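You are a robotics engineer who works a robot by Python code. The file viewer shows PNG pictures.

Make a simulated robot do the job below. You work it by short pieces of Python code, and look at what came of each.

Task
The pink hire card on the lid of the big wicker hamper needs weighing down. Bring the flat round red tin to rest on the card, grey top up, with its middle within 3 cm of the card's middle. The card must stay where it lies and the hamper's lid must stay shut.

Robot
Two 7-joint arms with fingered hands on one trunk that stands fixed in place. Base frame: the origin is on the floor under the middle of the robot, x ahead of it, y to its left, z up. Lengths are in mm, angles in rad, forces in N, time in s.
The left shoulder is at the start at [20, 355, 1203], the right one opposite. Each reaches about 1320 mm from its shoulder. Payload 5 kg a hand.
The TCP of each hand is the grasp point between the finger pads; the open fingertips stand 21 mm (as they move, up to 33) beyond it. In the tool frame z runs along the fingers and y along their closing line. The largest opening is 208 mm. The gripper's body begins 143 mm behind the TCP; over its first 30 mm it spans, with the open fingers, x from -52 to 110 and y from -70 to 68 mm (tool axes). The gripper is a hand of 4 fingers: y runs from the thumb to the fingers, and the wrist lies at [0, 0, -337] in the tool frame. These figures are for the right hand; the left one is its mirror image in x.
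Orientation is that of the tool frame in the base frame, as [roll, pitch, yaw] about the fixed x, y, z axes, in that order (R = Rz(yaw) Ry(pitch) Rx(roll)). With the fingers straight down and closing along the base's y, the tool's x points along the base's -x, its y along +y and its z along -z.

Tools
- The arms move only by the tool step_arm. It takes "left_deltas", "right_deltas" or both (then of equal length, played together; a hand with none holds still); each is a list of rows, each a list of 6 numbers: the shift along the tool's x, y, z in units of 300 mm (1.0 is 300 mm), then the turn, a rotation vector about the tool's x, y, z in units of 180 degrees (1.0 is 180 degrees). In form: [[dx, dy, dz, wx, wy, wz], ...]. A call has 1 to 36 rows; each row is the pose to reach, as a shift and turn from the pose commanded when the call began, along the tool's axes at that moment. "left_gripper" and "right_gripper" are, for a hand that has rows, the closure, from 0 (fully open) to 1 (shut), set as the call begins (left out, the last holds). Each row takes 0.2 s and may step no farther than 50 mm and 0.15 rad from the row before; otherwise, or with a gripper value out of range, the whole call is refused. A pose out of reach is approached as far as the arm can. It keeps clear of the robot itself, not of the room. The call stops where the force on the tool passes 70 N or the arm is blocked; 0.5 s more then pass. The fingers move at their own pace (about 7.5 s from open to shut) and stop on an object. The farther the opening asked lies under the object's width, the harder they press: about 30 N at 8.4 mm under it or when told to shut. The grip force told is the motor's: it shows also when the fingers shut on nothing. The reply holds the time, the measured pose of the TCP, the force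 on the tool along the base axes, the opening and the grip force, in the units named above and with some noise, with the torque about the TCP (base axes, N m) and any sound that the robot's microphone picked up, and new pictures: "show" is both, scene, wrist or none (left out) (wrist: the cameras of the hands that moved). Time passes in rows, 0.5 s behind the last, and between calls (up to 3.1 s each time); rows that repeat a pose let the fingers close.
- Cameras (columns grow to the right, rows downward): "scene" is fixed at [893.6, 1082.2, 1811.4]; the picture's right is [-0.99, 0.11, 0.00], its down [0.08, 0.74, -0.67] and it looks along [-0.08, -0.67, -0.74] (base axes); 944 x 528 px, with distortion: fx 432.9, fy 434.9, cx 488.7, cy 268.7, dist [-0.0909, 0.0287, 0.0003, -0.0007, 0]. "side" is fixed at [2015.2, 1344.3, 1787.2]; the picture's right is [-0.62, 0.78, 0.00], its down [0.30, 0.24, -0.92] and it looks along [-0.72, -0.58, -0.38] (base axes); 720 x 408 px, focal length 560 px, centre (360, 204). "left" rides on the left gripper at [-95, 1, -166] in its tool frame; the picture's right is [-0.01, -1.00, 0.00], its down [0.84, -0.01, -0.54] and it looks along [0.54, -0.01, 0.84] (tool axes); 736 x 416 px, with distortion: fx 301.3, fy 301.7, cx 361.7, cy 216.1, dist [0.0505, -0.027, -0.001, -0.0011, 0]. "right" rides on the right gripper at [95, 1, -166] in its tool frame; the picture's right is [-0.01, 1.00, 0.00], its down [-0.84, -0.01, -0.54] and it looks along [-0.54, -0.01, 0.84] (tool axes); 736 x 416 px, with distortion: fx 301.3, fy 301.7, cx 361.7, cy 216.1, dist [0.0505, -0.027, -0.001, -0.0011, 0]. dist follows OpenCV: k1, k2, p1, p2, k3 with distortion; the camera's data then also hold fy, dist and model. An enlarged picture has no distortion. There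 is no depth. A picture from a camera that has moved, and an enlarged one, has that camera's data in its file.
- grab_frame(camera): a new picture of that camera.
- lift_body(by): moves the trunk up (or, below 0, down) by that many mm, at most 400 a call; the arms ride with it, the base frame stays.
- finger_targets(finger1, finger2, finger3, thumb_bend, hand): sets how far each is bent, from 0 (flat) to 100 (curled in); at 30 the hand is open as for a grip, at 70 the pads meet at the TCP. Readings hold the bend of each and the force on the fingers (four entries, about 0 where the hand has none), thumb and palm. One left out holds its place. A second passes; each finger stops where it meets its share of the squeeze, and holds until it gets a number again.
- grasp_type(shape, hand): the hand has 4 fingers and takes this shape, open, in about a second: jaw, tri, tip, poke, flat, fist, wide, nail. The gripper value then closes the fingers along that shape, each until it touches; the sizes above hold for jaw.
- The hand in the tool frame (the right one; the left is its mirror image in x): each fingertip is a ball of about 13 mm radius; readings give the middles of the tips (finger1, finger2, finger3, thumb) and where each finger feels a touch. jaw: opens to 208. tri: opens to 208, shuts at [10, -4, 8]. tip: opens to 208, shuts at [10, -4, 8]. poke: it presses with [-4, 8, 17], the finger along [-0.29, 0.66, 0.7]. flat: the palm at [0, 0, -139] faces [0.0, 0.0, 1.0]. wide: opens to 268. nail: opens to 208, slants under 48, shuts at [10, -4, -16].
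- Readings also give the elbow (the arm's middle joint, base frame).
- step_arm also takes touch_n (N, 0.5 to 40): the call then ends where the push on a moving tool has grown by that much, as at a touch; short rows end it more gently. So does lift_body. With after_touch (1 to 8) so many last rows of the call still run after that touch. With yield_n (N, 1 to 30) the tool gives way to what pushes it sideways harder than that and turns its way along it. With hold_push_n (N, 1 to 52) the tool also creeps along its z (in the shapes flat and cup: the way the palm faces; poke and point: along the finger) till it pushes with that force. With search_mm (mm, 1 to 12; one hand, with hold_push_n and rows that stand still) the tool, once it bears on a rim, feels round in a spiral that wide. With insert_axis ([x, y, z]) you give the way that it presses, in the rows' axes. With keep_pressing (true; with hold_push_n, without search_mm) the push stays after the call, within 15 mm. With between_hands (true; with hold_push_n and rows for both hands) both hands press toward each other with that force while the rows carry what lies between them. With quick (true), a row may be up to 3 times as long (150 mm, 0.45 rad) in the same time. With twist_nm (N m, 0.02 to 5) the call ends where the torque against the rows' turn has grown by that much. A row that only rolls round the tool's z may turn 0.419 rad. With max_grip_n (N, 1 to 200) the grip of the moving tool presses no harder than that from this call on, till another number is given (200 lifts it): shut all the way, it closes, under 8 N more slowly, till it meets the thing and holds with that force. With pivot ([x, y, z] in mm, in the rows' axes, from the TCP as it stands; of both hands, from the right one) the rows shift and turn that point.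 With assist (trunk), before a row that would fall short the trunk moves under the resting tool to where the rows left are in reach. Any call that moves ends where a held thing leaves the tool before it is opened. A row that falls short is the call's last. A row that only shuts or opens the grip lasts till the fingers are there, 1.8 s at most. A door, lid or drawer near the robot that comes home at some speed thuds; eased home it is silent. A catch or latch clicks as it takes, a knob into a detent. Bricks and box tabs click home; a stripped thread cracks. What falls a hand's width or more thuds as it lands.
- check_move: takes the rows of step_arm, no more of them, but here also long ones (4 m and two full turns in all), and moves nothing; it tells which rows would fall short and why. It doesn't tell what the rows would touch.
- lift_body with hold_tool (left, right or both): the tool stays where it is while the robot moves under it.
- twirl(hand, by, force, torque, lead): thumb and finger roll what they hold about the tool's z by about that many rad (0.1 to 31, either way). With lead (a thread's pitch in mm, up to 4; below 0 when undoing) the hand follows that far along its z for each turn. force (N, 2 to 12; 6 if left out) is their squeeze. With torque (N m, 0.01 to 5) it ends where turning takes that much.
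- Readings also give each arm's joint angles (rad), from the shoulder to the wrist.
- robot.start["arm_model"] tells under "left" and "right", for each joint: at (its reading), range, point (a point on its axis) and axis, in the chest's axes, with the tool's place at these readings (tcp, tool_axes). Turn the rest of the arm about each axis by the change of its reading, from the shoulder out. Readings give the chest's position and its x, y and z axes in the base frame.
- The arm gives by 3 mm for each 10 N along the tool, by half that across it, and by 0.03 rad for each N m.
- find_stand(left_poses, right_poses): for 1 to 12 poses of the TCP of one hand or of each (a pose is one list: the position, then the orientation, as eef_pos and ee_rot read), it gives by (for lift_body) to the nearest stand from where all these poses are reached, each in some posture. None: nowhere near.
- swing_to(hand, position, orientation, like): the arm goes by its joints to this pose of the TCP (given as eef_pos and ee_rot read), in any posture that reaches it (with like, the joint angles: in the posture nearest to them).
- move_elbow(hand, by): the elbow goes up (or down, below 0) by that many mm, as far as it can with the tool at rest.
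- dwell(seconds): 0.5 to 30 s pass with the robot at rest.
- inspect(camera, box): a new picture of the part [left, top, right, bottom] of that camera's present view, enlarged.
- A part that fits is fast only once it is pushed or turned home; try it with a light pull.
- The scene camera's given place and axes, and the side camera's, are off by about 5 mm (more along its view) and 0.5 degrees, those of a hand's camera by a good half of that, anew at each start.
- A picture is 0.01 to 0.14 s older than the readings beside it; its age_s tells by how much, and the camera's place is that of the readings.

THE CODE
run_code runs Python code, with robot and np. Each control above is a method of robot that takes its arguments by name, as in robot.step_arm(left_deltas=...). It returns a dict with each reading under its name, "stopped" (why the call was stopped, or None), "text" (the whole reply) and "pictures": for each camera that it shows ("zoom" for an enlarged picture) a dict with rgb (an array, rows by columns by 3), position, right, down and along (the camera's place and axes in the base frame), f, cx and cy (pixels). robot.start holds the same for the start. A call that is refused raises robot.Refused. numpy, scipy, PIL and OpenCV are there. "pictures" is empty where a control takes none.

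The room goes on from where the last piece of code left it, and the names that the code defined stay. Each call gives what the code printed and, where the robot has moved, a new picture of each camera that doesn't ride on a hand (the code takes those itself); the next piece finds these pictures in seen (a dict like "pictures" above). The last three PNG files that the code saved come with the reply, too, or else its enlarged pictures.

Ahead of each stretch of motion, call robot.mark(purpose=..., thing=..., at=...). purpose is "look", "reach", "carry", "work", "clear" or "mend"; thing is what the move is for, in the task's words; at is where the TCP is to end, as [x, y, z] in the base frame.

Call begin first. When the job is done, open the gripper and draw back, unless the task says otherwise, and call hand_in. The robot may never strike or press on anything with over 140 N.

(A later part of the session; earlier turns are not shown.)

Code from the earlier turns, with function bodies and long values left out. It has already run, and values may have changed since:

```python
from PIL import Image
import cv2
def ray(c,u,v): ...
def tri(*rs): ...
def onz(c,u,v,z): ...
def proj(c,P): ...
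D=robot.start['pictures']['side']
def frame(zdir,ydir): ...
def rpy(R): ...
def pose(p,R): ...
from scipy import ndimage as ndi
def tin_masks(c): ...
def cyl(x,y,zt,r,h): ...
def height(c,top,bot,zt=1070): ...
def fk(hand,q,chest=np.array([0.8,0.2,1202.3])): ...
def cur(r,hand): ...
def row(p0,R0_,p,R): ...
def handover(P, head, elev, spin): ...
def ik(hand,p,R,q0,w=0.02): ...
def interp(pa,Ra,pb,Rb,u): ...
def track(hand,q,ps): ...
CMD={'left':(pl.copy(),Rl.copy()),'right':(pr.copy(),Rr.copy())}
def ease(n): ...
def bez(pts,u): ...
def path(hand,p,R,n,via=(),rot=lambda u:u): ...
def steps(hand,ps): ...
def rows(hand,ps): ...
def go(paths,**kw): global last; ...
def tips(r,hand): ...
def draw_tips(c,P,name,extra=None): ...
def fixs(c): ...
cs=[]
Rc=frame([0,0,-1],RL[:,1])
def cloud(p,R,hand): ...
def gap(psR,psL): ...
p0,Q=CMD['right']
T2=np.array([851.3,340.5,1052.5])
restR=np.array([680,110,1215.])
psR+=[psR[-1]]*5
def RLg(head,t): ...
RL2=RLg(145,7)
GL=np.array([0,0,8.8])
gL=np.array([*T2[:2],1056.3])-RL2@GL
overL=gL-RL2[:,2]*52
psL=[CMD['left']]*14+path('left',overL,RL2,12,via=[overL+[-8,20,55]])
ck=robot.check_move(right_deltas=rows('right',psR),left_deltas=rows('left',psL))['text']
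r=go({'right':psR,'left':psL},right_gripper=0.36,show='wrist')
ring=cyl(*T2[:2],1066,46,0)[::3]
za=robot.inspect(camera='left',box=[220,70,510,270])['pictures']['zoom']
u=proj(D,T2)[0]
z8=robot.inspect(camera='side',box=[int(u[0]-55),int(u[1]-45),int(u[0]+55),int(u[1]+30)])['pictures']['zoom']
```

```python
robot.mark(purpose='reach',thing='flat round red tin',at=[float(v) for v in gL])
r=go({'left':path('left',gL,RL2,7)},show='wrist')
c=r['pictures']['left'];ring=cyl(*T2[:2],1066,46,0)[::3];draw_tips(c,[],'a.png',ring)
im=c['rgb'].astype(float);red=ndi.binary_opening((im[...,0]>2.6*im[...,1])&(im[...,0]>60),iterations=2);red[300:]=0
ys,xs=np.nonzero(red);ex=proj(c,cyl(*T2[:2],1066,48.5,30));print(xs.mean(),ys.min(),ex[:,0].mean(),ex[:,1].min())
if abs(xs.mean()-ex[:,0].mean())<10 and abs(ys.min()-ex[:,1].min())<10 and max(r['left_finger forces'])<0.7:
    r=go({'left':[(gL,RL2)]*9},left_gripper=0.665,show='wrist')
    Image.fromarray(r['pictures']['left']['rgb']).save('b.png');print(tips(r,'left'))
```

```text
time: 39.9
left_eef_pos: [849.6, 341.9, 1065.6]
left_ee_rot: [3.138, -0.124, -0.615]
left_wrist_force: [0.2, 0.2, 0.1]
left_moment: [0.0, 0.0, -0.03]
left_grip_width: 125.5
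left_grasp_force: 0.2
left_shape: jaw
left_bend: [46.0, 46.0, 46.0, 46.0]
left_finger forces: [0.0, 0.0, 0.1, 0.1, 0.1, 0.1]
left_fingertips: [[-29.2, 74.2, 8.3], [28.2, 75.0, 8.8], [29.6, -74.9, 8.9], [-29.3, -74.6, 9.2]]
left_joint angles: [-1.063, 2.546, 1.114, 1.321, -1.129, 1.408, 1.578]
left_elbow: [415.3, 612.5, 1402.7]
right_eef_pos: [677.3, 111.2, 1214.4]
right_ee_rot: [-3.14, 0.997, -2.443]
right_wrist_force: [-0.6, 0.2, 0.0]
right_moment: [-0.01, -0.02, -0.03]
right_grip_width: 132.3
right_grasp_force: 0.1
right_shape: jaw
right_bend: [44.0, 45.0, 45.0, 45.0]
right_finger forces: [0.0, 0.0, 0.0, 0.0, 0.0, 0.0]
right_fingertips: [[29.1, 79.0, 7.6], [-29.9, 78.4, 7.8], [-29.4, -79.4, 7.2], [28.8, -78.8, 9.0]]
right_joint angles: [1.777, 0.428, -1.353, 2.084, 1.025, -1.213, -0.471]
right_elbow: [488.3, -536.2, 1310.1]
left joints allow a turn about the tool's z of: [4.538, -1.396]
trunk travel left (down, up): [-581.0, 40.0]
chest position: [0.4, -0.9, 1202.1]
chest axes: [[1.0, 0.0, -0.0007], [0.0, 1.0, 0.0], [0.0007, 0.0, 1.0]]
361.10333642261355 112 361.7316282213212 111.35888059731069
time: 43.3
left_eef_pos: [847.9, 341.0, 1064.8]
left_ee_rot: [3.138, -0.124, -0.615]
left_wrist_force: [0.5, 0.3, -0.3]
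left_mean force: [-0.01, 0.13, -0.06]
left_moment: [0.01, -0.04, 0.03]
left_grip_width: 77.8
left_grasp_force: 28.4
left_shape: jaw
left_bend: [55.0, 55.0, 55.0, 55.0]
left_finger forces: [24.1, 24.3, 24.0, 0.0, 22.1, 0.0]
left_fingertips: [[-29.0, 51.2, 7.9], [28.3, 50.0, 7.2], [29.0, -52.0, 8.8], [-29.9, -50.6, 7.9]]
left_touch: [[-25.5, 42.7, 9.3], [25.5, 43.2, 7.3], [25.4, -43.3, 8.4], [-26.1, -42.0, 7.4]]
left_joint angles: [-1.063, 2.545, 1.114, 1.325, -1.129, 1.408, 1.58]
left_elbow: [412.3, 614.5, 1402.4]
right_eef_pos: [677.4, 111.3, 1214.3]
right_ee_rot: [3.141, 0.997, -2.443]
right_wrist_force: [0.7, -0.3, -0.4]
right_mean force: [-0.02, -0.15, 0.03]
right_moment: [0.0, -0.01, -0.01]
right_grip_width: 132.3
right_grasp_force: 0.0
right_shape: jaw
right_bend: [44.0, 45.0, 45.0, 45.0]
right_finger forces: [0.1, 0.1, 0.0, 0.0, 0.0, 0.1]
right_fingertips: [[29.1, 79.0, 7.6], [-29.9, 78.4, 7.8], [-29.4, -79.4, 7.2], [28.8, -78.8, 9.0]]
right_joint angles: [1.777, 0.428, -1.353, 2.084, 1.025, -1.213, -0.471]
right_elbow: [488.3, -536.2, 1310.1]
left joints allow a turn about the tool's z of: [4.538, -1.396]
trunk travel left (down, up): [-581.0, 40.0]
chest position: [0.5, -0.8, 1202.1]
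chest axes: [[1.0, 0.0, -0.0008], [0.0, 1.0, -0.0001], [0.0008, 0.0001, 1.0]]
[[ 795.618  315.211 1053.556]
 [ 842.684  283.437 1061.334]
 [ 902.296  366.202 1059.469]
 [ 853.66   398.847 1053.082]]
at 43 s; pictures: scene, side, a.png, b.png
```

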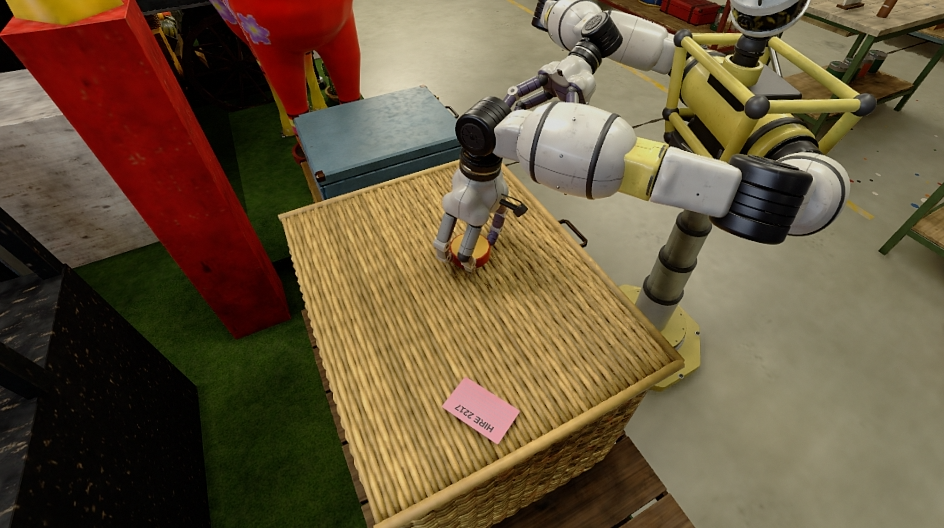

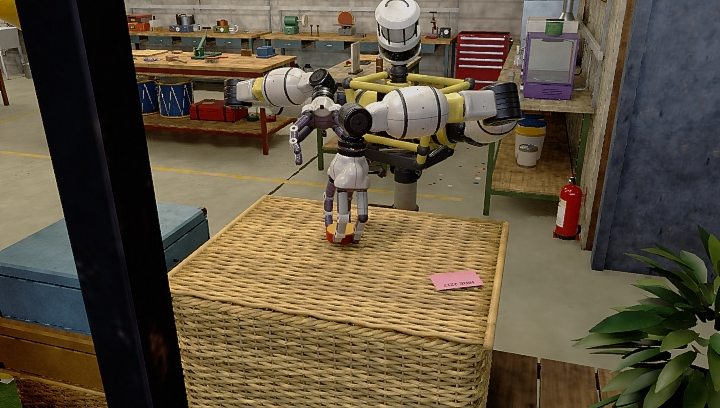

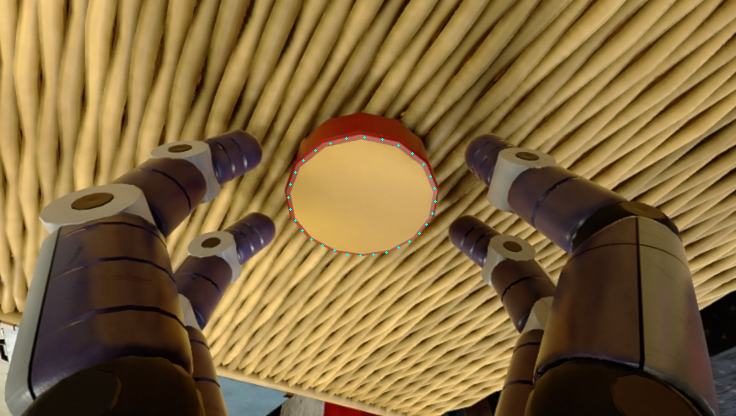

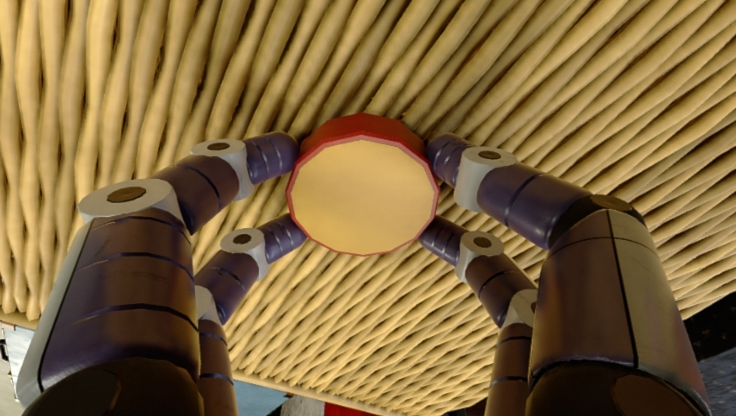

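```python
def card_mask(c):
    im=c['rgb'].astype(float);r_,g,b=im[...,0],im[...,1],im[...,2]
    m=ndi.binary_opening((r_>1.2*g)&(b>0.9*g)&(r_>110)&(r_<2*g)&(r_>1.1*b));return m
sc=fixs(robot.inspect(camera='scene',box=[425,365,540,455])['pictures']['zoom'])
m=ndi.binary_fill_holes(ndi.binary_closing(card_mask(sc),iterations=3));ys,xs=np.nonzero(m)
Pc=np.array([onz(sc,x,y,1042) for x,y in zip(xs[::40],ys[::40])]);print(cv2.minAreaRect(Pc[:,:2].astype(np.float32)))
Cxy=np.array(cv2.minAreaRect(Pc[:,:2].astype(np.float32))[0])
assert np.linalg.norm(Cxy-[866.8,744])<8
pC=np.array([*Cxy,1057.5])-RL2@GL+[1,-1,0]
hov=pC+[0,0,22]
ps=path('left',hov,RL2,20,via=[gL+[-5,15,95],hov+[0,-40,60]])
print(steps('left',ps));ck=robot.check_move(left_deltas=rows('left',ps+[(pC,RL2)]))['text'];print(ck);assert ck.startswith('every')
robot.mark(purpose='carry',thing='flat round red tin',at=[float(v) for v in pC])
r=go({'left':ps},show='wrist');print(tips(r,'left'),tips(r,'left').mean(0))
za=robot.inspect(camera='left',box=[190,30,530,290])['pictures']['zoom'];draw_tips(za,[],'a.png')
zb=fixs(robot.inspect(camera='scene',box=[410,350,555,460])['pictures']['zoom']);draw_tips(zb,tips(last,'left'),'b.png')
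zc=robot.inspect(camera='side',box=[405,240,510,305])['pictures']['zoom'];draw_tips(zc,tips(last,'left'),'c.png')
```

```text
((866.8902587890625, 743.3904418945312), (75.53768920898438, 126.09735107421875), 49.188087463378906)
(np.float64(43.91375582040898), 0.0)
every row is in reach
left fingertips at the last pose, as now bent (base frame): [[814.0, 718.0, 1054.0], [862.0, 685.0, 1061.0], [921.0, 769.0, 1060.0], [872.0, 801.0, 1053.0]]
time: 47.9
left_eef_pos: [865.7, 744.0, 1087.8]
left_ee_rot: [3.139, -0.121, -0.611]
left_wrist_force: [-0.3, -0.5, -4.3]
left_moment: [-0.03, 0.0, 0.01]
left_grip_width: 77.8
left_grasp_force: 28.5
left_shape: jaw
left_bend: [55.0, 55.0, 55.0, 55.0]
left_finger forces: [23.8, 24.3, 24.7, 0.0, 22.3, 0.1]
left_fingertips: [[-29.0, 51.2, 7.9], [28.3, 50.0, 7.2], [29.0, -52.0, 8.8], [-29.9, -50.6, 7.9]]
left_touch: [[-24.8, 42.7, 9.0], [24.4, 43.3, 7.3], [26.0, -42.4, 7.4], [-26.3, -42.1, 8.3]]
left_joint angles: [-1.086, 2.368, 0.988, 0.761, -1.093, 1.573, 0.869]
left_elbow: [369.2, 688.6, 1362.4]
right_eef_pos: [677.7, 111.2, 1214.1]
right_ee_rot: [-3.14, 0.997, -2.445]
right_wrist_force: [0.2, -0.7, 0.0]
right_moment: [0.03, -0.01, -0.02]
right_grip_width: 132.3
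right_grasp_force: 0.0
right_shape: jaw
right_bend: [44.0, 45.0, 45.0, 45.0]
right_finger forces: [0.1, 0.0, 0.0, 0.0, 0.0, 0.0]
right_fingertips: [[29.1, 79.0, 7.6], [-29.9, 78.4, 7.8], [-29.4, -79.4, 7.2], [28.8, -78.8, 9.0]]
right_joint angles: [1.775, 0.428, -1.353, 2.086, 1.021, -1.211, -0.471]
right_elbow: [487.0, -533.4, 1309.6]
left joints allow a turn about the tool's z of: [3.84, -2.094]
trunk travel left (down, up): [-581.0, 40.0]
chest position: [1.7, 0.8, 1203.5]
chest axes: [[1.0, 0.0, -0.0008], [0.0, 1.0, -0.0001], [0.0008, 0.0001, 1.0]]
[[ 813.504  718.024 1076.589]
 [ 860.714  686.425 1084.197]
 [ 919.981  769.439 1082.431]
 [ 871.199  801.9   1076.218]] [ 866.35   743.947 1079.859]
at 48 s; pictures: scene, side, a.png, b.png, c.png
```

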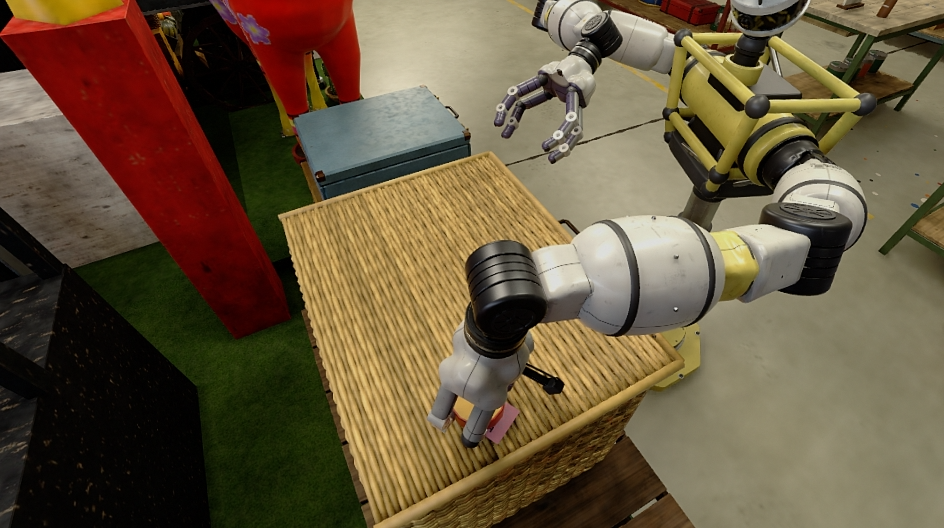

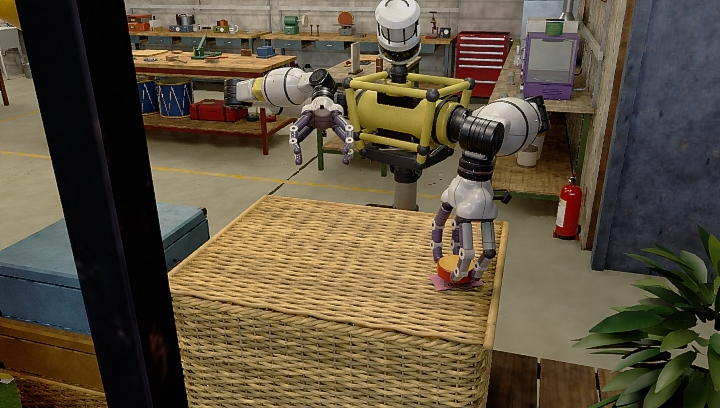

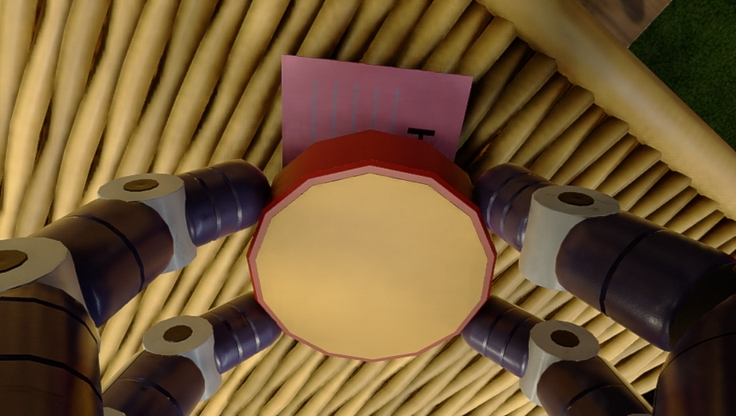

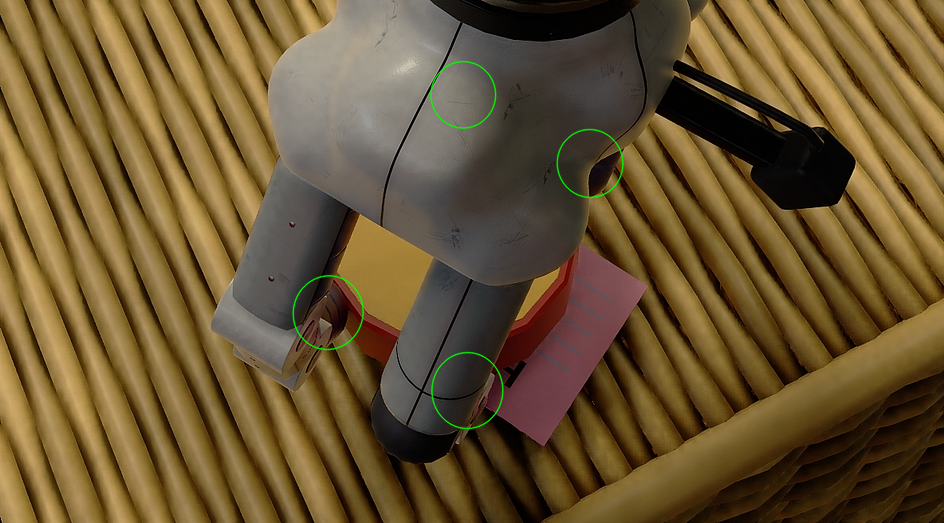

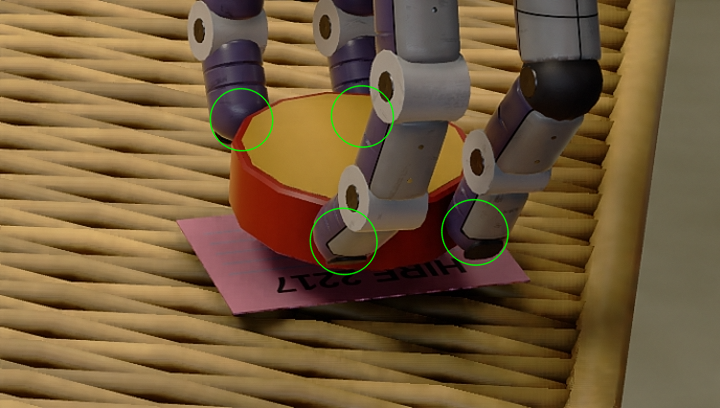

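```python
A=tri(ray(za,282,55),ray(zb,646,285))[0];B=tri(ray(za,473,77),ray(zb,542,446),ray(zc,530,281))[0]
e=(B-A);e[2]=0;e/=np.linalg.norm(e);mid=(A+B)/2+np.cross(e,[0,0,1])*62.8;print(A,B,np.linalg.norm(B-A),mid)
assert np.linalg.norm(mid[:2]-tips(last,'left').mean(0)[:2])<6
p0=CMD['left'][0]
dz=[3,7,10,12]+[12+1.3*k for k in range(1,12)]
r=go({'left':[(p0-[0,0,d],RL2) for d in dz]},touch_n=4,show='wrist');print(tips(r,'left'),tips(r,'left').mean(0))
Image.fromarray(r['pictures']['left']['rgb']).save('a.png')
zc=robot.inspect(camera='side',box=[405,240,510,305])['pictures']['zoom'];draw_tips(zc,[],'c.png')
```

```text
[ 793.583  751.06  1031.117] [ 841.291  812.176 1042.324] 78.33837764544977 [ 866.94   742.975 1036.72 ]
time: 51.2
left_eef_pos: [866.1, 744.0, 1066.1]
left_ee_rot: [3.14, -0.119, -0.612]
left_wrist_force: [-0.4, 0.0, -1.8]
left_moment: [0.06, 0.02, -0.03]
left_grip_width: 77.7
left_grasp_force: 28.3
left_shape: jaw
left_bend: [55.0, 55.0, 55.0, 55.0]
left_finger forces: [23.5, 24.9, 26.5, 0.0, 23.1, 0.0]
left_fingertips: [[-29.0, 51.2, 7.9], [28.3, 50.0, 7.2], [29.0, -52.0, 8.8], [-29.2, -49.8, 7.6]]
left_touch: [[-25.0, 43.9, 7.3], [24.7, 43.5, 7.4], [26.1, -43.3, 8.7], [-25.3, -42.7, 7.6]]
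left_joint angles: [-1.108, 2.353, 1.0, 0.785, -1.107, 1.548, 0.878]
left_elbow: [371.0, 693.2, 1356.1]
right_eef_pos: [677.7, 110.9, 1214.2]
right_ee_rot: [-3.14, 0.997, -2.445]
right_wrist_force: [0.1, -0.5, 0.0]
right_moment: [0.05, 0.02, 0.04]
right_grip_width: 132.3
right_grasp_force: 0.2
right_shape: jaw
right_bend: [44.0, 45.0, 45.0, 45.0]
right_finger forces: [0.0, 0.0, 0.0, 0.1, 0.0, 0.0]
right_fingertips: [[29.1, 79.0, 7.6], [-29.9, 78.4, 7.8], [-29.4, -79.4, 7.2], [28.8, -78.8, 9.0]]
right_joint angles: [1.775, 0.428, -1.354, 2.086, 1.021, -1.211, -0.469]
right_elbow: [487.0, -533.4, 1309.6]
left joints allow a turn about the tool's z of: [3.84, -2.094]
trunk travel left (down, up): [-581.0, 40.0]
chest position: [1.6, 0.6, 1203.7]
chest axes: [[1.0, 0.0, -0.0007], [0.0, 1.0, 0.0], [0.0007, 0.0, 1.0]]
stopped in row 14 (left hand): the force on the tool changed by as much as was asked; the commanded pose now lies on the row's line, as far along as the tool got
[[ 813.869  718.092 1054.894]
 [ 861.06   686.436 1062.39 ]
 [ 920.398  769.402 1060.723]
 [ 871.718  800.885 1055.008]] [ 866.761  743.704 1058.254]
at 51 s; pictures: scene, side, a.png, c.png
```

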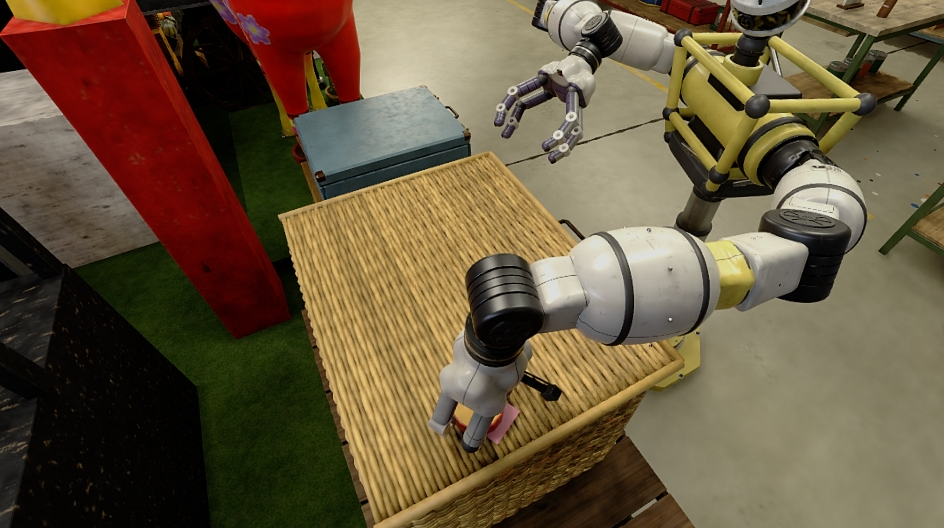

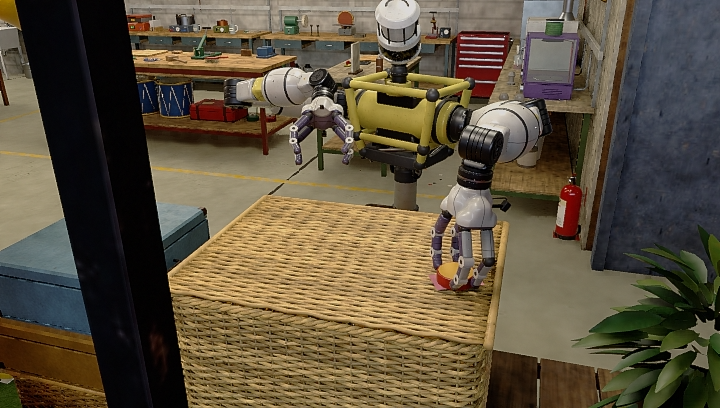

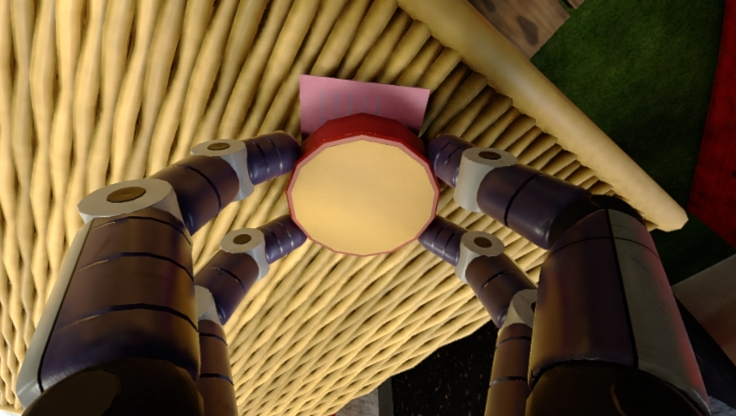

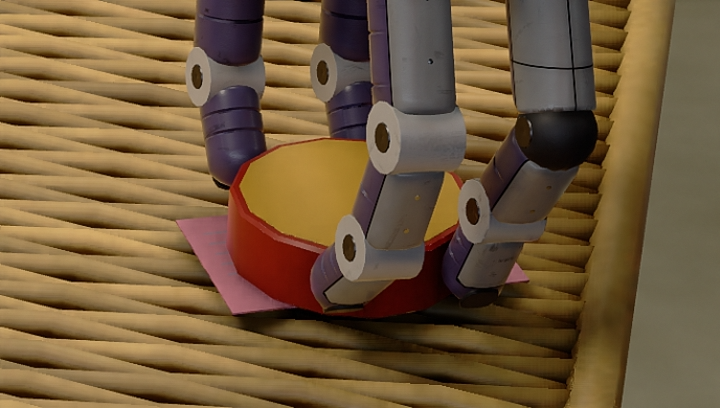

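```python
p0,Q=CMD['left'];restL=np.array([740,700,1235.])
ps=[(p0,Q)]*6+path('left',restL,Q,13,via=[p0-Q[:,2]*135])
ck=robot.check_move(left_deltas=rows('left',ps))['text'];print(ck);assert ck.startswith('every')
robot.mark(purpose='clear',thing='flat round red tin',at=[float(v) for v in restL])
r=go({'left':ps},left_gripper=0.3,show='wrist')
Image.fromarray(r['pictures']['left']['rgb']).save('a.png')
zb=fixs(robot.inspect(camera='scene',box=[425,365,540,455])['pictures']['zoom'])
zc=robot.inspect(camera='side',box=[420,255,495,305])['pictures']['zoom']
cm=np.mean(cs,0);ex=np.vstack([cyl(cm[0],cm[1],cm[2]+30,46,0)[::3],cs])
draw_tips(zb,[],'b.png',ex);draw_tips(zc,[],'c.png',ex)
```

```text
every row is in reach
left fingertips at the last pose, as now bent (base frame): [[688.0, 674.0, 1223.0], [735.0, 641.0, 1230.0], [794.0, 726.0, 1230.0], [746.0, 757.0, 1223.0]]
time: 57.2
left_eef_pos: [740.4, 700.1, 1235.2]
left_ee_rot: [3.139, -0.121, -0.611]
left_wrist_force: [-0.2, -0.1, 0.1]
left_moment: [0.0, -0.03, 0.01]
left_grip_width: 144.3
left_grasp_force: 0.0
left_shape: jaw
left_bend: [42.0, 42.0, 42.0, 42.0]
left_finger forces: [0.0, 0.0, 0.0, 0.1, 0.0, 0.0]
left_fingertips: [[-28.8, 85.2, 8.4], [28.3, 85.7, 7.8], [28.9, -86.7, 9.7], [-30.5, -86.4, 7.5]]
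left_joint angles: [-0.749, 2.204, 0.974, 1.155, -1.134, 1.74, 1.101]
left_elbow: [260.8, 745.7, 1432.0]
right_eef_pos: [677.5, 111.1, 1214.2]
right_ee_rot: [-3.138, 0.997, -2.442]
right_wrist_force: [0.2, 0.4, -0.4]
right_moment: [0.0, 0.0, -0.01]
right_grip_width: 132.3
right_grasp_force: 0.0
right_shape: jaw
right_bend: [44.0, 45.0, 45.0, 45.0]
right_finger forces: [0.0, 0.0, 0.1, 0.0, 0.1, 0.0]
right_fingertips: [[29.1, 79.0, 7.6], [-29.9, 78.4, 7.8], [-29.4, -79.4, 7.2], [28.8, -78.8, 9.0]]
right_joint angles: [1.773, 0.428, -1.354, 2.086, 1.021, -1.211, -0.469]
right_elbow: [487.0, -533.4, 1309.6]
left joints allow a turn about the tool's z of: [4.014, -1.92]
trunk travel left (down, up): [-581.0, 40.0]
chest position: [0.1, -0.6, 1204.0]
chest axes: [[1.0, 0.0, -0.0006], [0.0, 1.0, 0.0], [0.0006, 0.0, 1.0]]
at 57 s; pictures: scene, side, a.png, b.png, c.png
```

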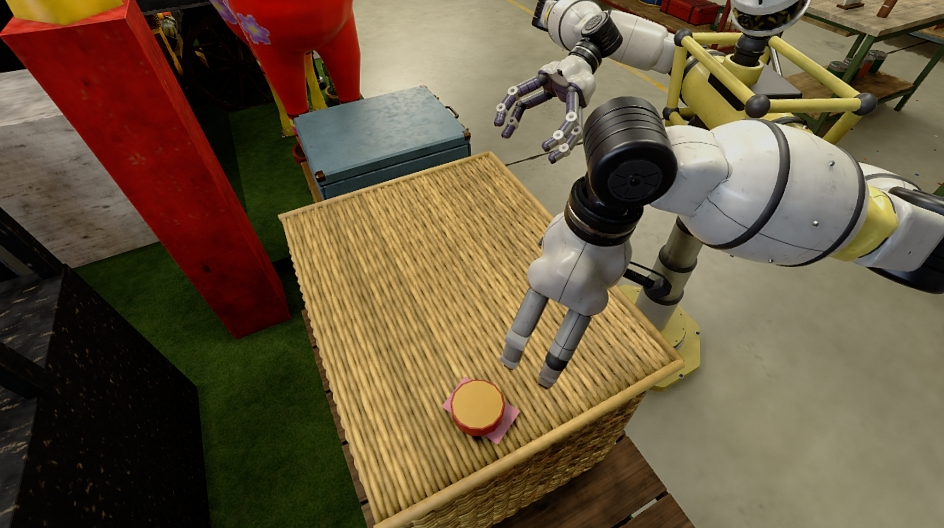

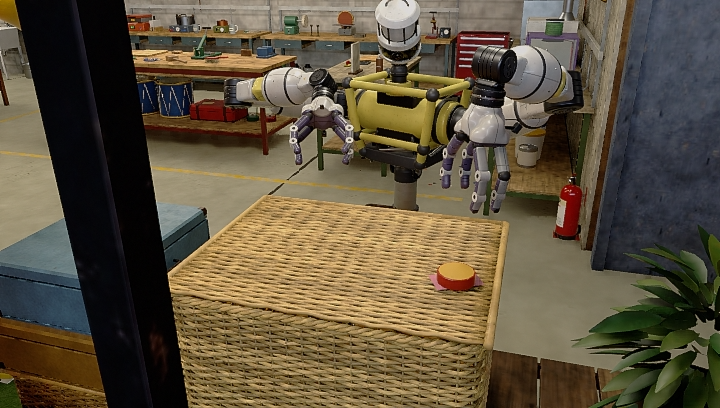

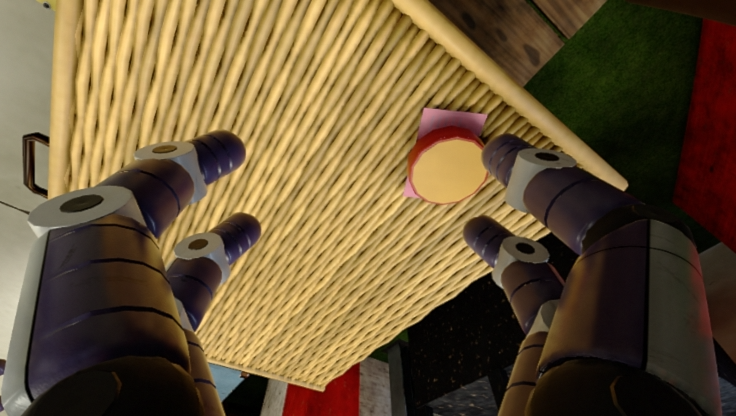

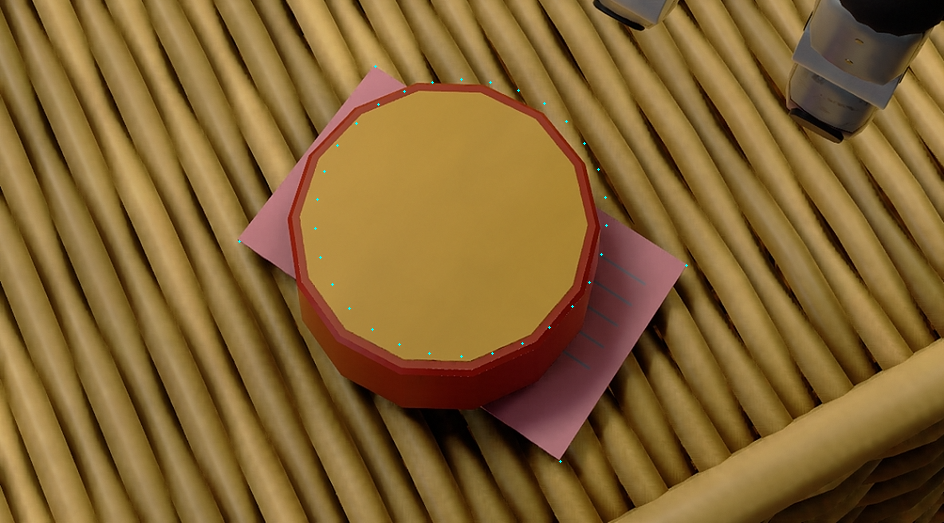

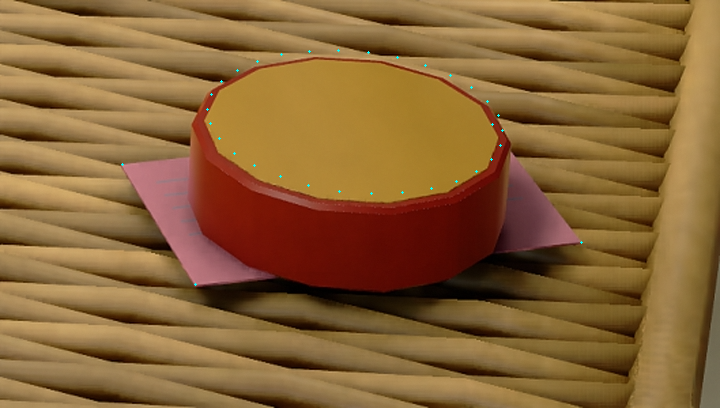

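```python
X,e=tri(ray(zb,444,223),ray(zc,351,129));print(X,e,cm,np.linalg.norm((X-cm)[:2]))
```

```text
[ 872.484  747.764 1075.21 ] [0.27921822253203327, 0.2792182225317918] [ 866.765  745.208 1045.436] 6.264573852521149
at 57 s; pictures: none, as the robot has not moved
```

Request:
hand_in()

```text
Handed in.
```

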